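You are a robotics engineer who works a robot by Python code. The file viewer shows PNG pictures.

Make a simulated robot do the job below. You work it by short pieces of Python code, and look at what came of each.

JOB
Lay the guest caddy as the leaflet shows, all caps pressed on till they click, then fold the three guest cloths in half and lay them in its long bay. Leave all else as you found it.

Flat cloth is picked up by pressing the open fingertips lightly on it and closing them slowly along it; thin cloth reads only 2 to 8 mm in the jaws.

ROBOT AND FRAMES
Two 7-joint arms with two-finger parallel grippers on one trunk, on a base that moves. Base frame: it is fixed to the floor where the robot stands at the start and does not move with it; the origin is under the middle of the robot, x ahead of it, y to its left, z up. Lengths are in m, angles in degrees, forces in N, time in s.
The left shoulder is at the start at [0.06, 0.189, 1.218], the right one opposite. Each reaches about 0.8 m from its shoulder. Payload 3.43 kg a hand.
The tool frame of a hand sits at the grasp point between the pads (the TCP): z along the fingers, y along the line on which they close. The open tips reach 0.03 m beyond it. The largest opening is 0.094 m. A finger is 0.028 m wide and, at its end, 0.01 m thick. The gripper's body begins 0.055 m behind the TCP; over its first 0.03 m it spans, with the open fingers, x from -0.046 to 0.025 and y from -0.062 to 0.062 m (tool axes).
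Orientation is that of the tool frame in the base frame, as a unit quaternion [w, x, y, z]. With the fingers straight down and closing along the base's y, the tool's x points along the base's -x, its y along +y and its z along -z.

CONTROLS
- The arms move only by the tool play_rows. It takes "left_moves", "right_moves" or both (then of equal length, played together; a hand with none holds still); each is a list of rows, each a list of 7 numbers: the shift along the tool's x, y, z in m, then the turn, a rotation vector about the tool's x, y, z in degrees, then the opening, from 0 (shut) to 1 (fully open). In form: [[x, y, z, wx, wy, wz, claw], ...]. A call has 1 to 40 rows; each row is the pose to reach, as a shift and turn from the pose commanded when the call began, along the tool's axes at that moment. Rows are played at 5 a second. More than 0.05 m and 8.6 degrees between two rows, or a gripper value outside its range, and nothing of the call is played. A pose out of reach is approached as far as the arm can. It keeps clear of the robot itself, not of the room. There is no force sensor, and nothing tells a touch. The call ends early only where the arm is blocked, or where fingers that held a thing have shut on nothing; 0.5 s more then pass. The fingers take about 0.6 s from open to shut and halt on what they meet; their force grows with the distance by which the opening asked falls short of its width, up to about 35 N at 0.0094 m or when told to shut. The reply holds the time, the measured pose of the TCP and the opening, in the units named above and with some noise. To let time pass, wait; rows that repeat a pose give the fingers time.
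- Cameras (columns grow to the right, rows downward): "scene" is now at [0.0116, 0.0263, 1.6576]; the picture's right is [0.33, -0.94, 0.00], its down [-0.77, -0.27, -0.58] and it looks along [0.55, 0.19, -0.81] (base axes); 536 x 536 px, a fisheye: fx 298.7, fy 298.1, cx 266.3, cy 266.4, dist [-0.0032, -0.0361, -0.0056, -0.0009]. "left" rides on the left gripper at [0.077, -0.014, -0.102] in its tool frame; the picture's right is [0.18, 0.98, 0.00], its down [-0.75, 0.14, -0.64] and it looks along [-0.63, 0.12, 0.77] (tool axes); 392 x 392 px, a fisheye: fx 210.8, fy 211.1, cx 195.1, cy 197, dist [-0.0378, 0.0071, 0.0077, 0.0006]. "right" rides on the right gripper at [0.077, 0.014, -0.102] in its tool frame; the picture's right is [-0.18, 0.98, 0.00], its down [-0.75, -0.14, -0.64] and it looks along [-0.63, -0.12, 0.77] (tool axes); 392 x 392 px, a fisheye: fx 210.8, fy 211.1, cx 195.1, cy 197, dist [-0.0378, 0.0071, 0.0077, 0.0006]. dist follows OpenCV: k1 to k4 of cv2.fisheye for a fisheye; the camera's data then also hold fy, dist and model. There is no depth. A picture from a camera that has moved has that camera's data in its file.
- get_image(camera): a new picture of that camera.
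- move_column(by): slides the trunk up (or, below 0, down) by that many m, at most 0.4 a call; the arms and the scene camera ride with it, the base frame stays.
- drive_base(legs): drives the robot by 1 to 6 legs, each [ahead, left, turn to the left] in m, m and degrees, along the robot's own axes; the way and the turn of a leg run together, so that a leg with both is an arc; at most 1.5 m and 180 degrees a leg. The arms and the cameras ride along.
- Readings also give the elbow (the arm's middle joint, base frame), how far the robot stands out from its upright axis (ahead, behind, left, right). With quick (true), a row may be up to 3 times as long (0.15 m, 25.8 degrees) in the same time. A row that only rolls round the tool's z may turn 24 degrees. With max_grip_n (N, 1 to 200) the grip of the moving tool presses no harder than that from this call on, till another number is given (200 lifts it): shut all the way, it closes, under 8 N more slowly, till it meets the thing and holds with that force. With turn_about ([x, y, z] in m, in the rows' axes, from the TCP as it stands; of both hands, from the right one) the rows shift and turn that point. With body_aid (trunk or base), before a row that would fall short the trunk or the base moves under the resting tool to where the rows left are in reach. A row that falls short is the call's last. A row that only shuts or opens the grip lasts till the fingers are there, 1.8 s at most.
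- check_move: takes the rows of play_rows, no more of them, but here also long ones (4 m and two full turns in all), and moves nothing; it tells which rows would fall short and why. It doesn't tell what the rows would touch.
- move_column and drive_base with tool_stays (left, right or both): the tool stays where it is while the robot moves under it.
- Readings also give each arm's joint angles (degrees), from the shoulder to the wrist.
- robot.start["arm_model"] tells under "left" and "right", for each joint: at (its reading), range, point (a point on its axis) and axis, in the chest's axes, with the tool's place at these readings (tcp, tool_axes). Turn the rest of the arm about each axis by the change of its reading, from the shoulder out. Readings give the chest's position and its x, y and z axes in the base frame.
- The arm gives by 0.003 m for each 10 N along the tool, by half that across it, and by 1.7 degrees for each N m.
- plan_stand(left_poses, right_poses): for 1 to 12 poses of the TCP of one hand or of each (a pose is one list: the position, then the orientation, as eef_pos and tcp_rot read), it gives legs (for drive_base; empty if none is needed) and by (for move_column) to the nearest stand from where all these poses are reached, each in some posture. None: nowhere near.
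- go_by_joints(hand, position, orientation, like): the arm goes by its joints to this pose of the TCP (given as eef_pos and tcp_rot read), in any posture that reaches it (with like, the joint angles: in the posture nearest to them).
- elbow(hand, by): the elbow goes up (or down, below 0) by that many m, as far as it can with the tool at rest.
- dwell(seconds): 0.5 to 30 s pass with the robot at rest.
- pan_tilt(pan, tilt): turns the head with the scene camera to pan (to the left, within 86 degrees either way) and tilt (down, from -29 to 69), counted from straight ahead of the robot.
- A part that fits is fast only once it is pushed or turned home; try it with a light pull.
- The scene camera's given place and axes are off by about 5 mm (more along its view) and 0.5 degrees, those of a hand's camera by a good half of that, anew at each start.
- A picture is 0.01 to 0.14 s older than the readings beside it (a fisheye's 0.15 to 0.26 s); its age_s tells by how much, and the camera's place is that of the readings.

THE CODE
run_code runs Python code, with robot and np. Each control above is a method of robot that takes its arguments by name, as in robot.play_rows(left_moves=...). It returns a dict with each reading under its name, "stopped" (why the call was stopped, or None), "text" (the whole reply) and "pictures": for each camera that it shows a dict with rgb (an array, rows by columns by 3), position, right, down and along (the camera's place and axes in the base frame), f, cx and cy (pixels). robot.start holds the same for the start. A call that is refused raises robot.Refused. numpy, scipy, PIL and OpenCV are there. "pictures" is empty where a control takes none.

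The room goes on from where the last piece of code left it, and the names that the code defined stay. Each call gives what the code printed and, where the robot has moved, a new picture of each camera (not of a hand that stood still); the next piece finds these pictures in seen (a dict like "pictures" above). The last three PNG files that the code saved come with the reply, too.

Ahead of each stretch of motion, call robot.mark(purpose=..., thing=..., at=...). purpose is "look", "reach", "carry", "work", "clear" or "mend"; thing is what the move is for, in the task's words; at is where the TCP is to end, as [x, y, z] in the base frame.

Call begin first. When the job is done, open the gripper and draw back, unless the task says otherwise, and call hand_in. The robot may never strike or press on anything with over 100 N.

Request:
begin()

```text
The code runs in /workdir/runs/start0.
time_s: 0.0
left_eef_pos: [0.1915, 0.4184, 1.0247]
left_tcp_rot: [0.002, -0.003, 1.0, 0.003]
left_gripper_width: 0.094
left_joint angles: [60.3, 10.6, 26.3, 126.6, 0.1, 16.1, -60.1]
left_elbow: [0.135, 0.321, 1.4799]
right_eef_pos: [0.3336, -0.1081, 1.1035]
right_tcp_rot: [0.003, -0.001, 1.0, 0.0]
right_gripper_width: 0.094
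right_joint angles: [-16.3, 6.1, 13.4, 126.4, -0.1, 33.7, 16.3]
right_elbow: [0.1579, -0.1602, 1.5139]
trunk travel left (down, up): [-0.79, 0.2]
robot x, y, heading: [-0.0012, 0.0026, -0.0]
stands out: [0.38, 0.23, 0.48, 0.27]
chest position: [0.0007, 0.001, 1.2174]
chest axes: [[1.0, 0.0, -0.0006], [0.0, 1.0, -0.0009], [0.0006, 0.0009, 1.0]]
head pan, tilt: [19.4, 54.4]
at 0 s; pictures: scene, right, left
```

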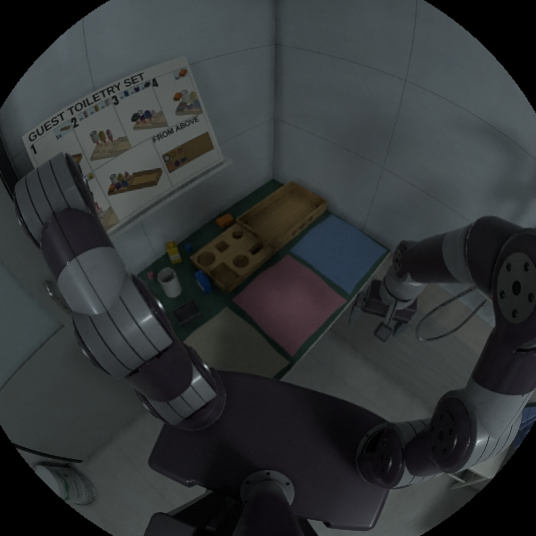

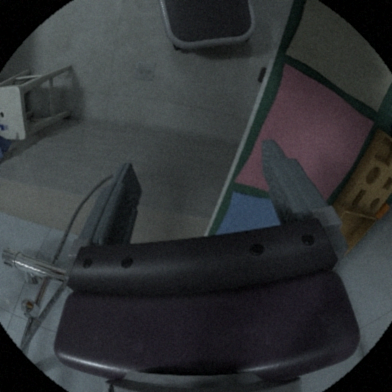

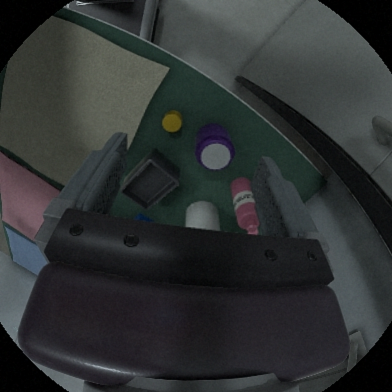

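```python
from PIL import Image
import cv2, json
print(robot.start.keys())
for k,v in robot.start['pictures'].items():
    print(k,{a:(b if a!='rgb' else b.shape) for a,b in v.items()})
print(robot.start['arm_model'])
def enh(rgb,g=0.6):
    return (255*(np.clip(rgb.astype(float)/np.percentile(rgb,99.7),0,1))**g).astype(np.uint8)
def crop(p,box=None,s=3,name='c.png',g=0.75):
    a=p['rgb']
    if box is not None: a=a[box[1]:box[3],box[0]:box[2]]
    a=enh(a,g)
    a=cv2.resize(a,None,fx=s,fy=s,interpolation=cv2.INTER_CUBIC)
    Image.fromarray(a).save(name)
P0=robot.start['pictures']
crop(P0['scene'],(10,40,250,250),5,'a.png')
crop(P0['scene'],(120,160,400,400),4,'b.png')
crop(P0['left'],None,3,'c.png')
```

```text
dict_keys(['stopped', 'text', 'time_s', 'left_eef_pos', 'left_tcp_rot', 'left_gripper_width', 'left_joint angles', 'left_elbow', 'right_eef_pos', 'right_tcp_rot', 'right_gripper_width', 'right_joint angles', 'right_elbow', 'trunk travel left (down, up)', 'robot x, y, heading', 'stands out', 'chest position', 'chest axes', 'head pan, tilt', 'pictures', 'arm_model'])
scene {'position': array([0.0116, 0.0263, 1.6576]), 'right': array([ 3.319e-01, -9.433e-01,  6.000e-04]), 'down': array([-0.7671, -0.2703, -0.5818]), 'along': array([ 0.549 ,  0.1926, -0.8134]), 'f': 298.7, 'cx': 266.3, 'cy': 266.4, 'fy': 298.1, 'dist': array([-0.0032, -0.0361, -0.0056, -0.0009]), 'model': 'fisheye', 'age_s': 0.24, 'rgb': (536, 536, 3)}
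right {'position': array([ 0.2547, -0.0941,  1.206 ]), 'right': array([1.807e-01, 9.836e-01, 2.000e-04]), 'down': array([ 0.7507, -0.1381,  0.6461]), 'along': array([ 0.6355, -0.1166, -0.7633]), 'f': 210.8, 'cx': 195.1, 'cy': 197.0, 'fy': 211.1, 'dist': array([-0.0378,  0.0071,  0.0077,  0.0006]), 'model': 'fisheye', 'age_s': 0.245, 'rgb': (392, 392, 3)}
left {'position': array([0.1143, 0.4024, 1.1254]), 'right': array([-0.191 ,  0.9816,  0.0033]), 'down': array([0.7508, 0.144 , 0.6447]), 'along': array([ 0.6324,  0.1256, -0.7644]), 'f': 210.8, 'cx': 195.1, 'cy': 197.0, 'fy': 211.1, 'dist': array([-0.0378,  0.0071,  0.0077,  0.0006]), 'model': 'fisheye', 'age_s': 0.204, 'rgb': (392, 392, 3)}
{'left': {'at': [60.27, 10.55, 26.3, 126.65, 0.14, 16.11, -60.07], 'range': [[-129.0, 129.0], [-18.0, 155.0], [-26.0, 95.0], [2.0, 147.0], [-164.0, 164.0], [-115.0, 55.0], [-172.0, 172.0]], 'point': [[0.0593, 0.1878, -0.0994], [0.0593, 0.1877, 0.0006], [0.0736, 0.2129, 0.1567], [0.1345, 0.3196, 0.2631], [0.1632, 0.3698, 0.19], [0.1892, 0.4154, 0.0137], [0.1895, 0.4158, -0.0563]], 'axis': [[-0.0006, -0.0009, 1.0], [-0.8684, 0.4958, -0.0001], [-0.8684, 0.4958, -0.0001], [-0.8684, 0.4958, -0.0001], [-0.1414, -0.2475, 0.9585], [-0.8695, 0.4939, -0.0008], [-0.0045, -0.0065, 1.0]], 'slides': [False, False, False, False, False, False, False], 'tcp': [0.1902, 0.4167, -0.1913], 'tool_axes': [[-1.0, -0.0059, -0.0046], [-0.0059, 1.0, 0.0065], [0.0045, 0.0065, -1.0]]}, 'right': {'at': [-16.29, 6.13, 13.37, 126.43, -0.1, 33.72, 16.26], 'range': [[-129.0, 129.0], [-18.0, 155.0], [-26.0, 95.0], [2.0, 147.0], [-164.0, 164.0], [-115.0, 55.0], [-172.0, 172.0]], 'point': [[0.0593, -0.1898, -0.0997], [0.0593, -0.1899, 0.0003], [0.0754, -0.1853, 0.1581], [0.1576, -0.1614, 0.2963], [0.2317, -0.1397, 0.2441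], [0.3308, -0.1106, 0.0918], [0.3312, -0.1105, 0.0218]], 'axis': [[0.0006, 0.0009, -1.0], [-0.2806, 0.9598, 0.0007], [-0.2806, 0.9598, 0.0007], [-0.2806, 0.9598, 0.0007], [0.5383, 0.1579, -0.8278], [-0.2819, 0.9594, -0.0003], [0.0069, 0.0018, -1.0]], 'slides': [False, False, False, False, False, False, False], 'tcp': [0.3322, -0.1103, -0.1132], 'tool_axes': [[-1.0, -0.0021, -0.0069], [-0.0021, 1.0, 0.0017], [0.0069, 0.0018, -1.0]]}}
at 0 s; pictures: a.png, b.png, c.png
```

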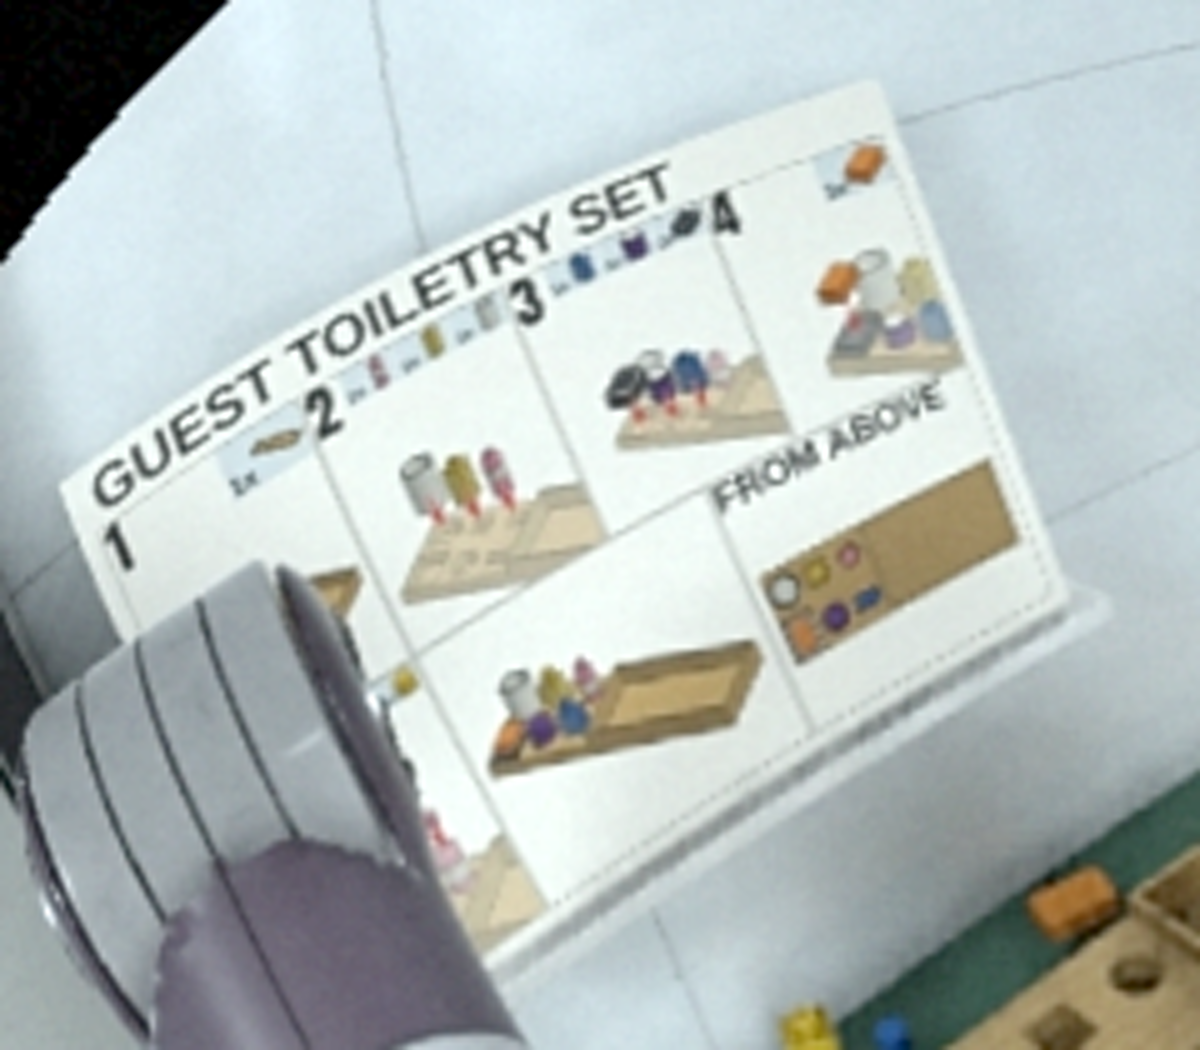

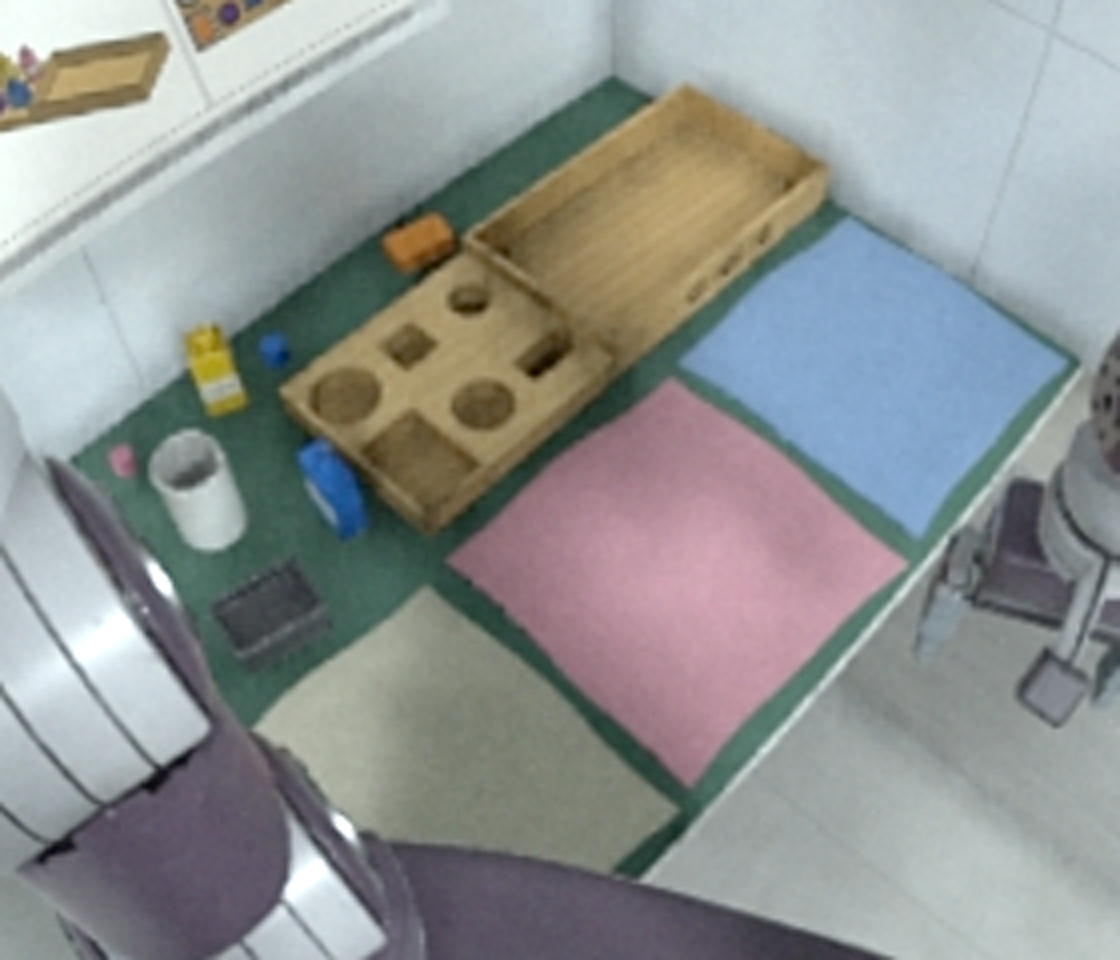

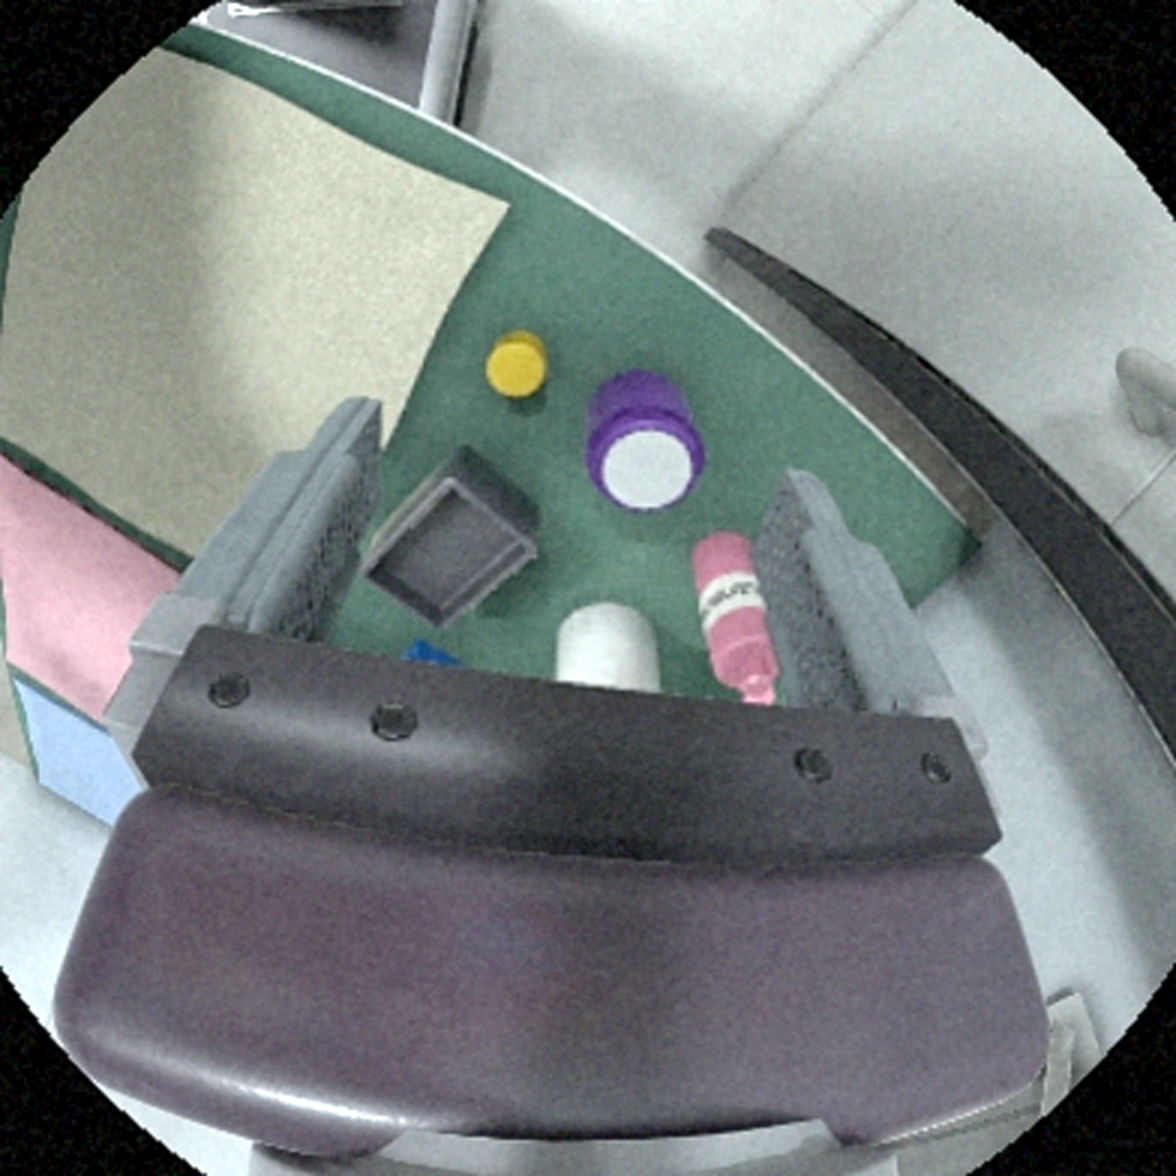

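```python
from scipy.spatial.transform import Rotation as Rot
from scipy.optimize import least_squares
np.set_printoptions(precision=4,suppress=True,linewidth=160)
def camR(p):
    R=np.stack([p['right'],p['down'],p['along']],1).astype(float)
    U,S,Vt=np.linalg.svd(R); return U@Vt
def ray(p,u,v):
    x=(np.asarray(u,float)-p['cx'])/p['f']; y=(np.asarray(v,float)-p['cy'])/p['fy']
    td=np.hypot(x,y); k=p['dist']; t=td.copy() if hasattr(td,'copy') else td
    for i in range(20):
        t2=t*t
        f=t*(1+k[0]*t2+k[1]*t2**2+k[2]*t2**3+k[3]*t2**4)-td
        df=1+3*k[0]*t2+5*k[1]*t2**2+7*k[2]*t2**3+9*k[3]*t2**4
        t=t-f/df
    s=np.sin(t)/np.maximum(td,1e-9)
    d=np.stack([x*s,y*s,np.cos(t)],-1)
    return d@camR(p).T
def proj(p,X):
    X=np.asarray(X,float)
    c=(X-p['position'])@camR(p)
    r=np.hypot(c[...,0],c[...,1]); t=np.arctan2(r,c[...,2]); k=p['dist']; t2=t*t
    td=t*(1+k[0]*t2+k[1]*t2**2+k[2]*t2**3+k[3]*t2**4)
    s=td/np.maximum(r,1e-9)
    return np.stack([p['cx']+p['f']*c[...,0]*s,p['cy']+p['fy']*c[...,1]*s],-1)
def onz(p,u,v,z):
    d=ray(p,u,v); return p['position']+d*((z-p['position'][2])/d[...,2])[...,None]
def tri(obs):
    A=np.zeros((3,3));b=np.zeros(3)
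    for p,u,v in obs:
        d=ray(p,u,v); M=np.eye(3)-np.outer(d,d); A+=M;b+=M@p['position']
    X=np.linalg.solve(A,b)
    return X,[np.round(proj(p,X)-[u,v],1) for p,u,v in obs]
def snap(cam,n=8):
    acc=[];pos=[];Rs=[]
    for i in range(n):
        r=robot.get_image(camera=cam)
        p=r['pictures'][cam]
        acc.append(p['rgb'].astype(np.float32)); pos.append(p['position']); Rs.append([p['right'],p['down'],p['along']])
    q=dict(p); q['rgb']=np.mean(acc,0); q['position']=np.mean(pos,0)
    q['right'],q['down'],q['along']=np.mean(Rs,0)
    q['reading']={k:v for k,v in r.items() if k not in('pictures',)}
    return q
r=robot.get_image(camera='scene'); print(r.keys(), r['text'])
S0=snap('scene',8); L0=snap('left',6); R0=snap('right',6)
print(S0['reading'].get('time_s'))
def grid(p,box,s,name,g=0.75,step=10,pts=None):
    x0,y0,x1,y1=box
    a=p['rgb'][y0:y1,x0:x1]
    a=enh(a,g)
    a=cv2.resize(a,None,fx=s,fy=s,interpolation=cv2.INTER_CUBIC).copy()
    for x in range((x0+step-1)//step*step,x1,step):
        X=int((x-x0+0.5)*s)
        cv2.line(a,(X,0),(X,8),(255,255,0),1); cv2.putText(a,str(x),(X-12,20),0,0.4,(255,0,0),1)
        for y in range((y0+step-1)//step*step,y1,step):
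            cv2.circle(a,(X,int((y-y0+0.5)*s)),1,(255,0,0),-1)
    for y in range((y0+step-1)//step*step,y1,step):
        Y=int((y-y0+0.5)*s)
        cv2.line(a,(0,Y),(8,Y),(255,255,0),1); cv2.putText(a,str(y),(10,Y+4),0,0.4,(255,0,0),1)
    if pts is not None:
        for u,v in np.reshape(pts,(-1,2)):
            cv2.circle(a,(int((u-x0+0.5)*s),int((v-y0+0.5)*s)),1,(0,255,0),-1)
    Image.fromarray(a).save(name)
crop(S0,(10,40,250,250),5,'a.png',1.0)
grid(S0,(130,170,400,390),4,'b.png')
grid(R0,(190,0,392,280),4,'c.png')
```

```text
dict_keys(['stopped', 'text', 'taken', 'pictures']) taken
None
at 0 s; pictures: a.png, b.png, c.png
```

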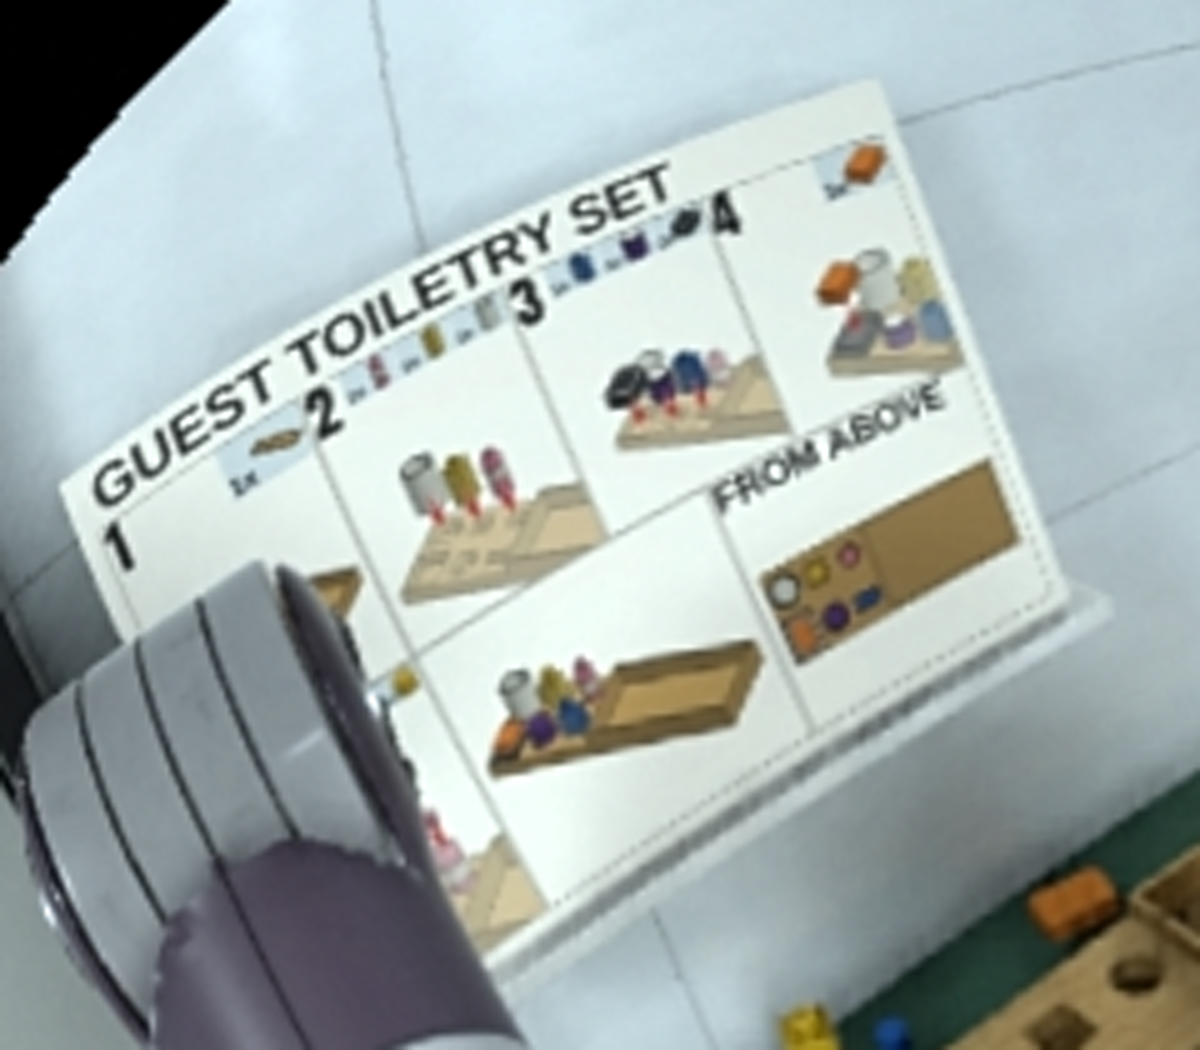

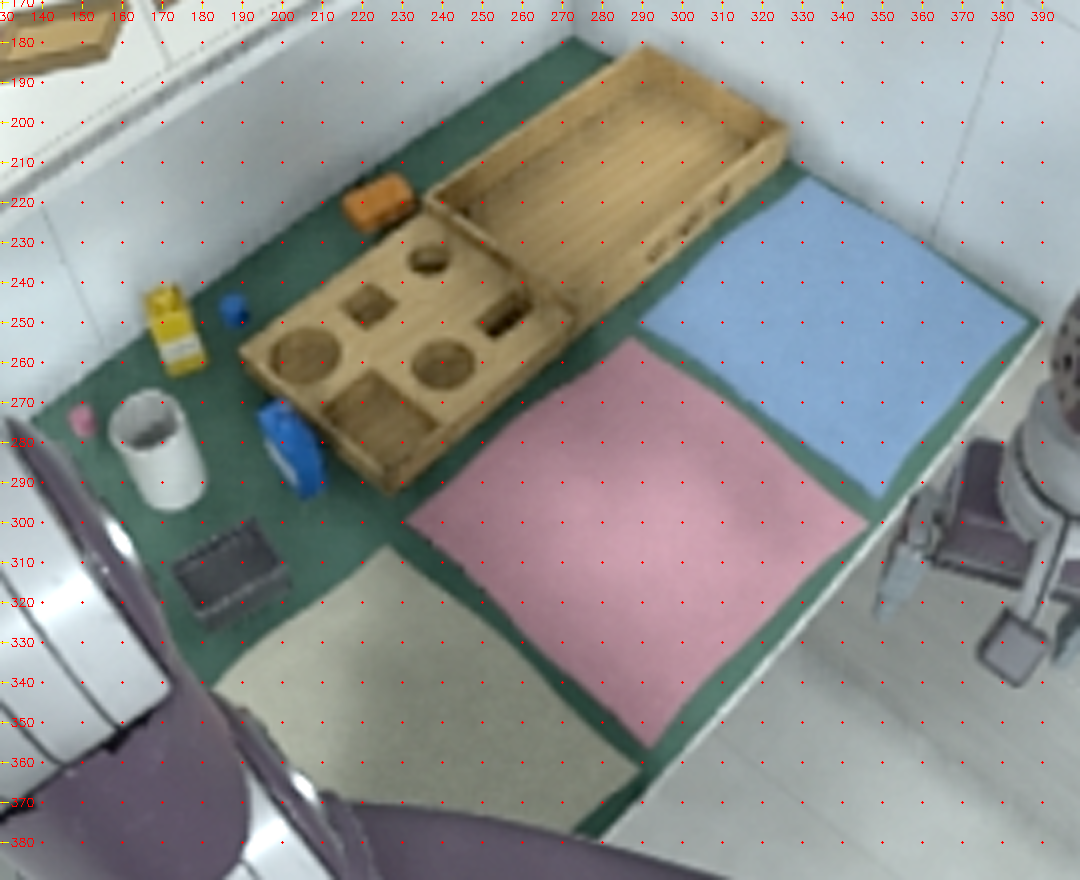

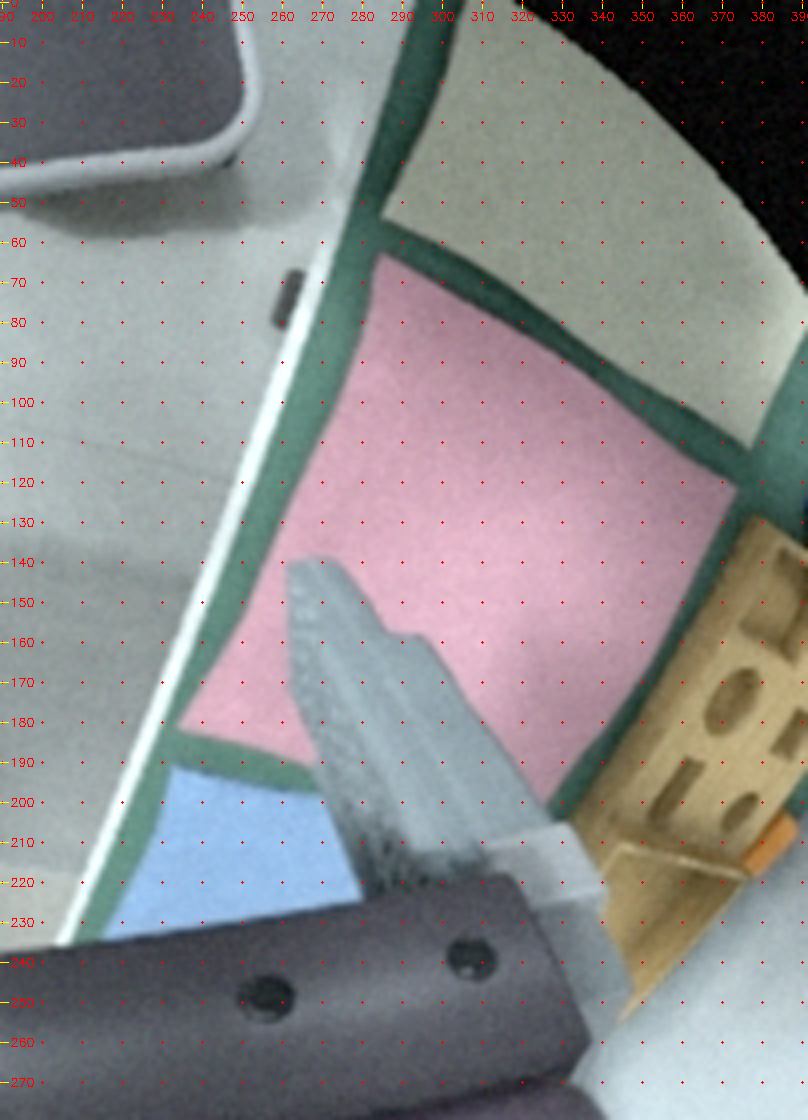

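```python
prs=[((292.0,357.0),(284.0,62.3)),((346.8,300.2),(233.3,181.5)),((230.5,299.5),(374.5,121.3)),((349,294.5),(232.5,191)),((289.5,362),(284.5,53.8)),((226,305.5),(377,111.5))]
for a,b in prs: print(tri([(S0,*a),(R0,*b)]))
def ortho(p,z,xr,yr,res=0.001,name=None,g=0.75,step=0.05,pts=None):
    xs=np.arange(xr[1],xr[0],-res); ys=np.arange(yr[1],yr[0],-res)
    X,Y=np.meshgrid(xs,ys,indexing='ij')
    uv=proj(p,np.stack([X,Y,np.full_like(X,z)],-1)).astype(np.float32)
    a=cv2.remap(p['rgb'].astype(np.float32),uv[...,0],uv[...,1],cv2.INTER_CUBIC)
    a=enh(np.clip(a,0,255),g).copy()
    if name:
        for x in np.arange(np.ceil(xr[0]/step)*step,xr[1],step):
            r=int(round((xr[1]-x)/res)); cv2.putText(a,'%.3f'%x,(0,r+4),0,0.4,(255,0,0),1)
            for y in np.arange(np.ceil(yr[0]/step)*step,yr[1],step):
                c=int(round((yr[1]-y)/res)); cv2.circle(a,(c,r),1,(255,0,0),-1)
        for y in np.arange(np.ceil(yr[0]/step)*step,yr[1],step):
            c=int(round((yr[1]-y)/res)); cv2.putText(a,'%.3f'%y,(c-16,12),0,0.4,(255,0,0),1)
        if pts is not None:
            for q in pts:
                cv2.circle(a,(int(round((yr[1]-q[1])/res)),int(round((xr[1]-q[0])/res))),1,(0,255,0),-1)
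        Image.fromarray(a).save(name)
    return a
```

```text
(array([0.2834, 0.0464, 0.8608]), [array([-0.2, -0.8]), array([-0.9, -1.1])])
(array([ 0.5006, -0.0635,  0.8786]), [array([ 0.3, -0.3]), array([ 0.2, -0.6])])
(array([0.3946, 0.2757, 0.866 ]), [array([ 0.1, -0.6]), array([-0.1, -0.8])])
(array([ 0.5219, -0.0665,  0.8806]), [array([ 0.4, -0.4]), array([ 0.4, -0.8])])
(array([0.268 , 0.0489, 0.8592]), [array([-0.3, -1. ]), array([-1.2, -1.3])])
(array([0.372 , 0.2815, 0.8632]), [array([ 0.1, -0.6]), array([-0.2, -0.8])])
at 0 s; pictures: none, as the robot has not moved
```

```python
ortho(S0,0.86,(-0.05,0.95),(-0.25,0.75),0.001,'a.png');
ortho(L0,0.86,(-0.1,0.6),(0.0,0.75),0.0007,'b.png');
```

```text
at 0 s; pictures: a.png, b.png
```

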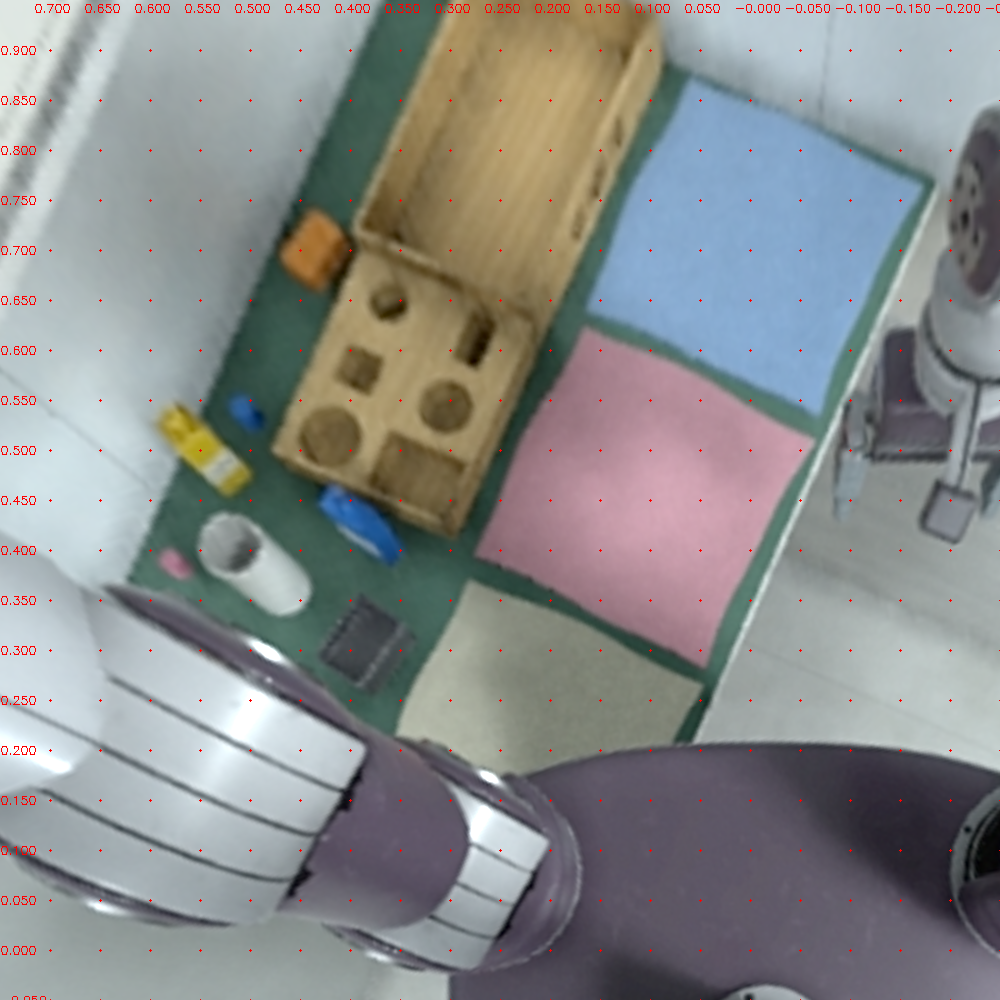

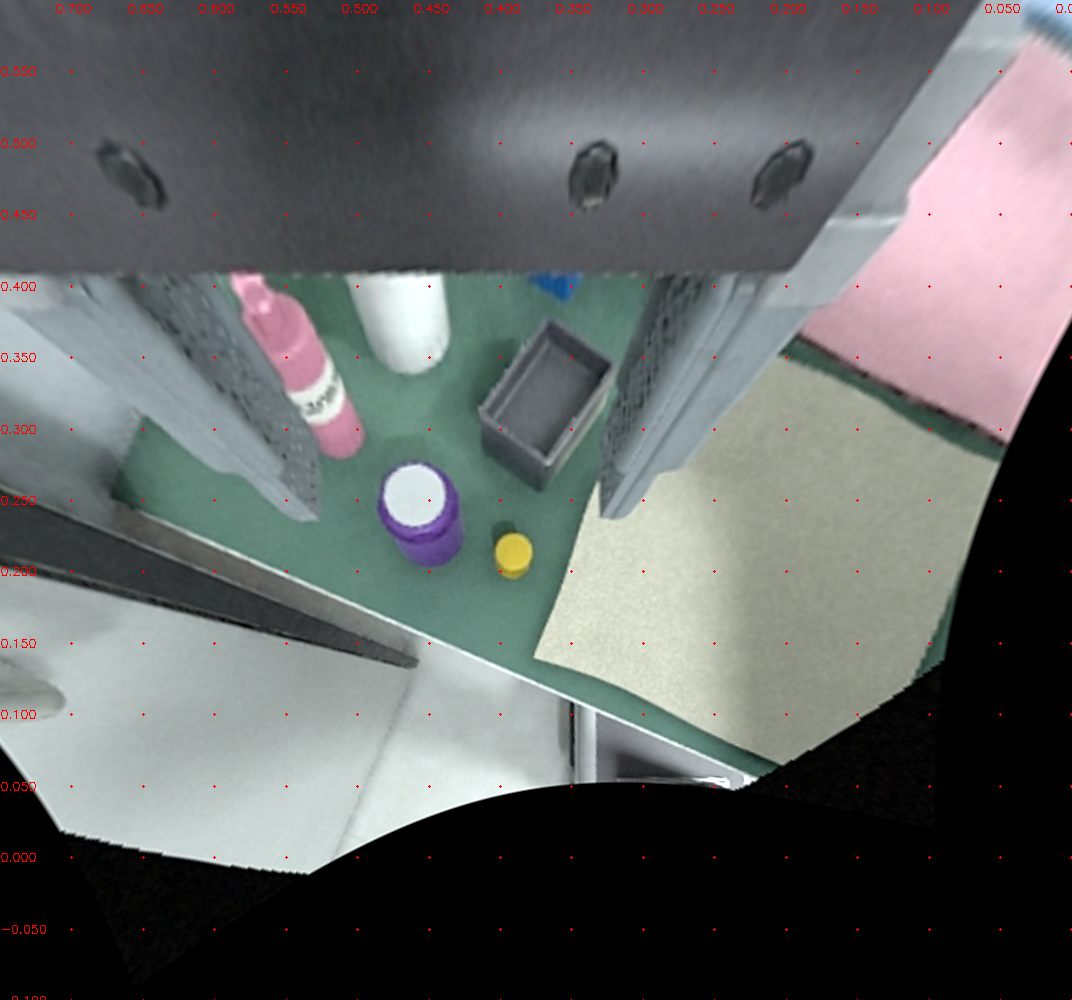

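```python
ortho(R0,0.0,(-0.6,1.4),(-1.4,0.6),0.002,'a.png',step=0.2);
ortho(S0,0.0,(-0.8,1.6),(-1.4,1.4),0.0028,'b.png',step=0.2);
for n,uv in dict(FR=(390,250),BR=(273,178),B1=(138,273),F1=(281,379),F2=(340,309)).items(): print(n,onz(S0,*uv,0.86))
crop(R0,None,3,'c.png')
```

```text
FR [ 0.7695 -0.1861  0.86  ]
BR [1.0048 0.3444 0.86  ]
B1 [0.3764 0.6233 0.86  ]
F1 [0.211 0.054 0.86 ]
F2 [ 0.4735 -0.0505  0.86  ]
at 0 s; pictures: a.png, b.png, c.png
```

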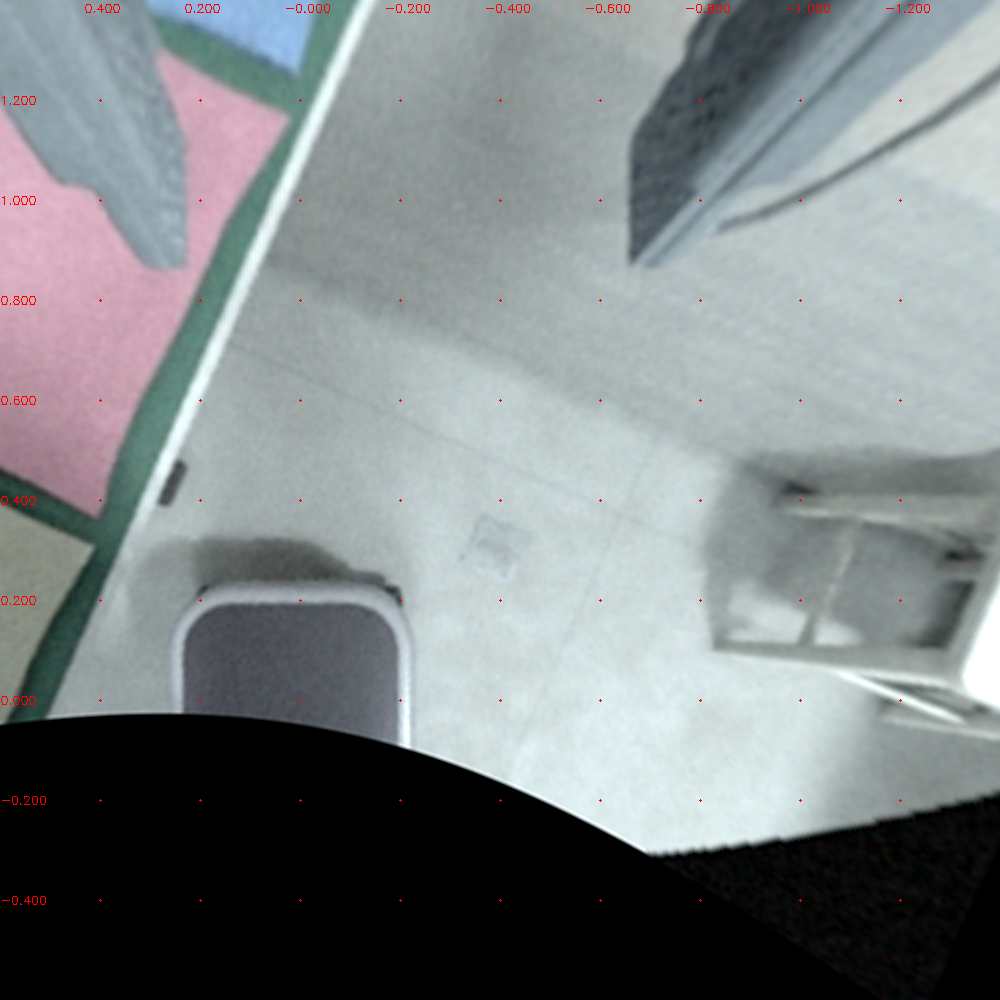

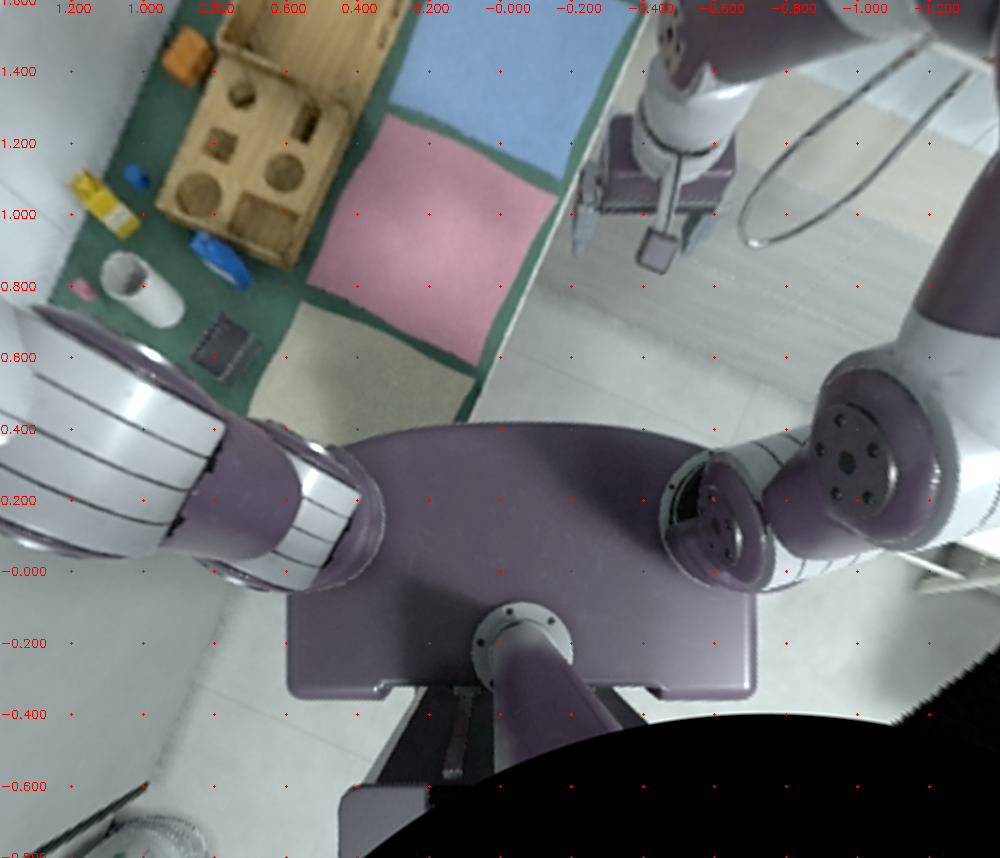

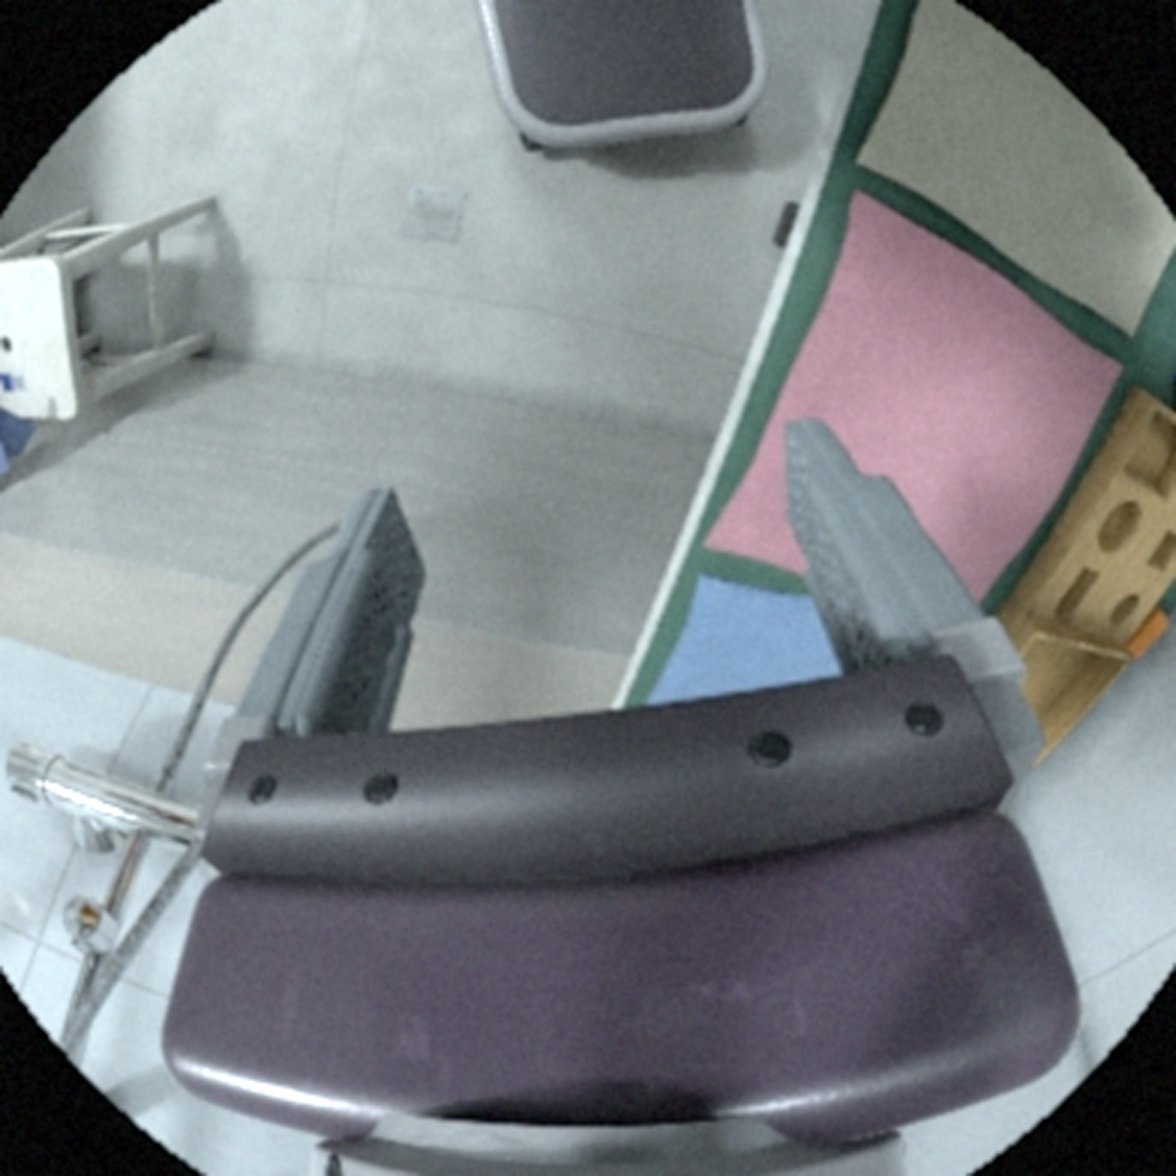

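```python
TH=np.radians(-23.6)
U=np.array([np.cos(TH),np.sin(TH),0]); V=np.array([-np.sin(TH),np.cos(TH),0]); Z=np.array([0,0,1.])
C0=np.array([0.013,0.140,0.0]); RT=np.stack([U,V,Z],1)
def W(u,v=None,z=None):
    a=np.asarray(u,float) if v is None else np.array([u,v,z],float)
    return C0+a@RT.T
def T(X): return (np.asarray(X,float)-C0)@RT
def leg_to(cur,tgt):
    x,y,h=cur; d=np.array(tgt[:2])-[x,y]; th=np.radians(tgt[2]-h); a=np.radians(h)+th/2
    b=np.array([np.cos(a)*d[0]+np.sin(a)*d[1],-np.sin(a)*d[0]+np.cos(a)*d[1]])/np.sinc(th/2/np.pi)
    return [float(b[0]),float(b[1]),float(np.degrees(th))]
tg=W(0.40,-0.07,0)
leg=leg_to(robot.start['robot x, y, heading'],[tg[0],tg[1],66.4]); print(tg,leg)
robot.mark(purpose='reach',thing='toiletries for the guest caddy',at=[float(a) for a in W(-0.018,0.12,1.025)])
last=robot.drive_base(legs=[leg]); print(last['text'])
```

```text
[ 0.3515 -0.0843  0.    ] [0.2619856419953265, -0.2813196641375009, 66.4]
time_s: 3.8
left_eef_pos: [0.0506, 0.2545, 1.0246]
left_tcp_rot: [0.0, -0.539, 0.842, 0.002]
left_gripper_width: 0.094
left_joint angles: [60.3, 10.6, 26.3, 126.6, 0.1, 16.2, -60.0]
left_elbow: [0.1149, 0.163, 1.48]
right_eef_pos: [0.588, 0.1605, 1.1037]
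right_tcp_rot: [0.002, -0.538, 0.843, 0.002]
right_gripper_width: 0.094
right_joint angles: [-16.4, 6.2, 13.3, 126.4, -0.2, 33.8, 16.4]
right_elbow: [0.561, -0.02, 1.5141]
trunk travel left (down, up): [-0.79, 0.2]
robot x, y, heading: [0.3477, -0.0963, 65.0]
stands out: [0.38, 0.26, 0.48, 0.27]
chest position: [0.3482, -0.0951, 1.2173]
chest axes: [[0.4231, 0.9061, -0.0004], [-0.9061, 0.4231, -0.0007], [-0.0005, 0.0007, 1.0]]
head pan, tilt: [19.4, 54.4]
cut short: leg 1
at 4 s; pictures: scene, right, left
```

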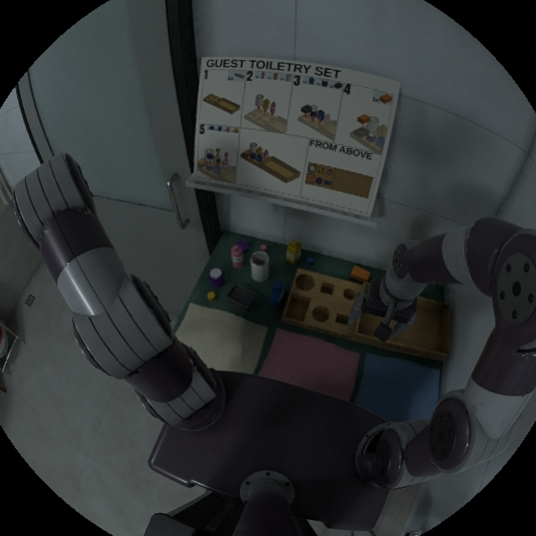

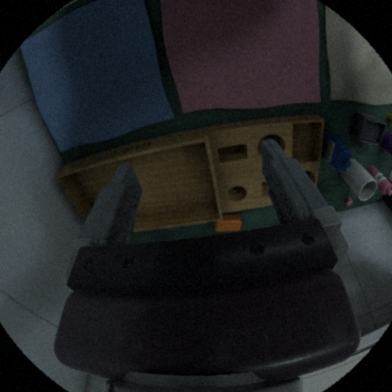

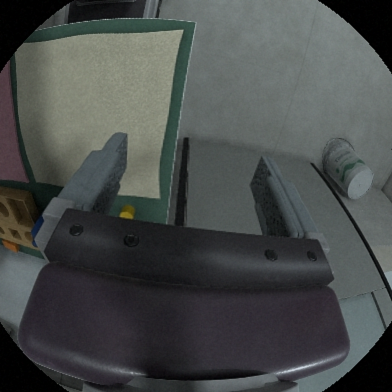

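```python
print(last['stopped'], {k:v for k,v in last.items() if k not in ('pictures','text')})
S1=snap('scene',12); L1=snap('left',6); R1=snap('right',10)
crop(S1,(185,50,410,225),5,'a.png',1.0)
grid(S1,(170,220,460,400),4,'b.png')
crop(L1,None,3,'c.png')
```

```text
None {'stopped': None, 'time_s': 3.8, 'left_eef_pos': [0.0506, 0.2545, 1.0246], 'left_tcp_rot': [0.0, -0.539, 0.842, 0.002], 'left_gripper_width': 0.094, 'left_joint angles': [60.3, 10.6, 26.3, 126.6, 0.1, 16.2, -60.0], 'left_elbow': [0.1149, 0.163, 1.48], 'right_eef_pos': [0.588, 0.1605, 1.1037], 'right_tcp_rot': [0.002, -0.538, 0.843, 0.002], 'right_gripper_width': 0.094, 'right_joint angles': [-16.4, 6.2, 13.3, 126.4, -0.2, 33.8, 16.4], 'right_elbow': [0.561, -0.02, 1.5141], 'trunk travel left (down, up)': [-0.79, 0.2], 'robot x, y, heading': [0.3477, -0.0963, 65.0], 'stands out': [0.38, 0.26, 0.48, 0.27], 'chest position': [0.3482, -0.0951, 1.2173], 'chest axes': [[0.4231, 0.9061, -0.0004], [-0.9061, 0.4231, -0.0007], [-0.0005, 0.0007, 1.0]], 'head pan, tilt': [19.4, 54.4], 'cut short': 'leg 1'}
at 4 s; pictures: a.png, b.png, c.png
```

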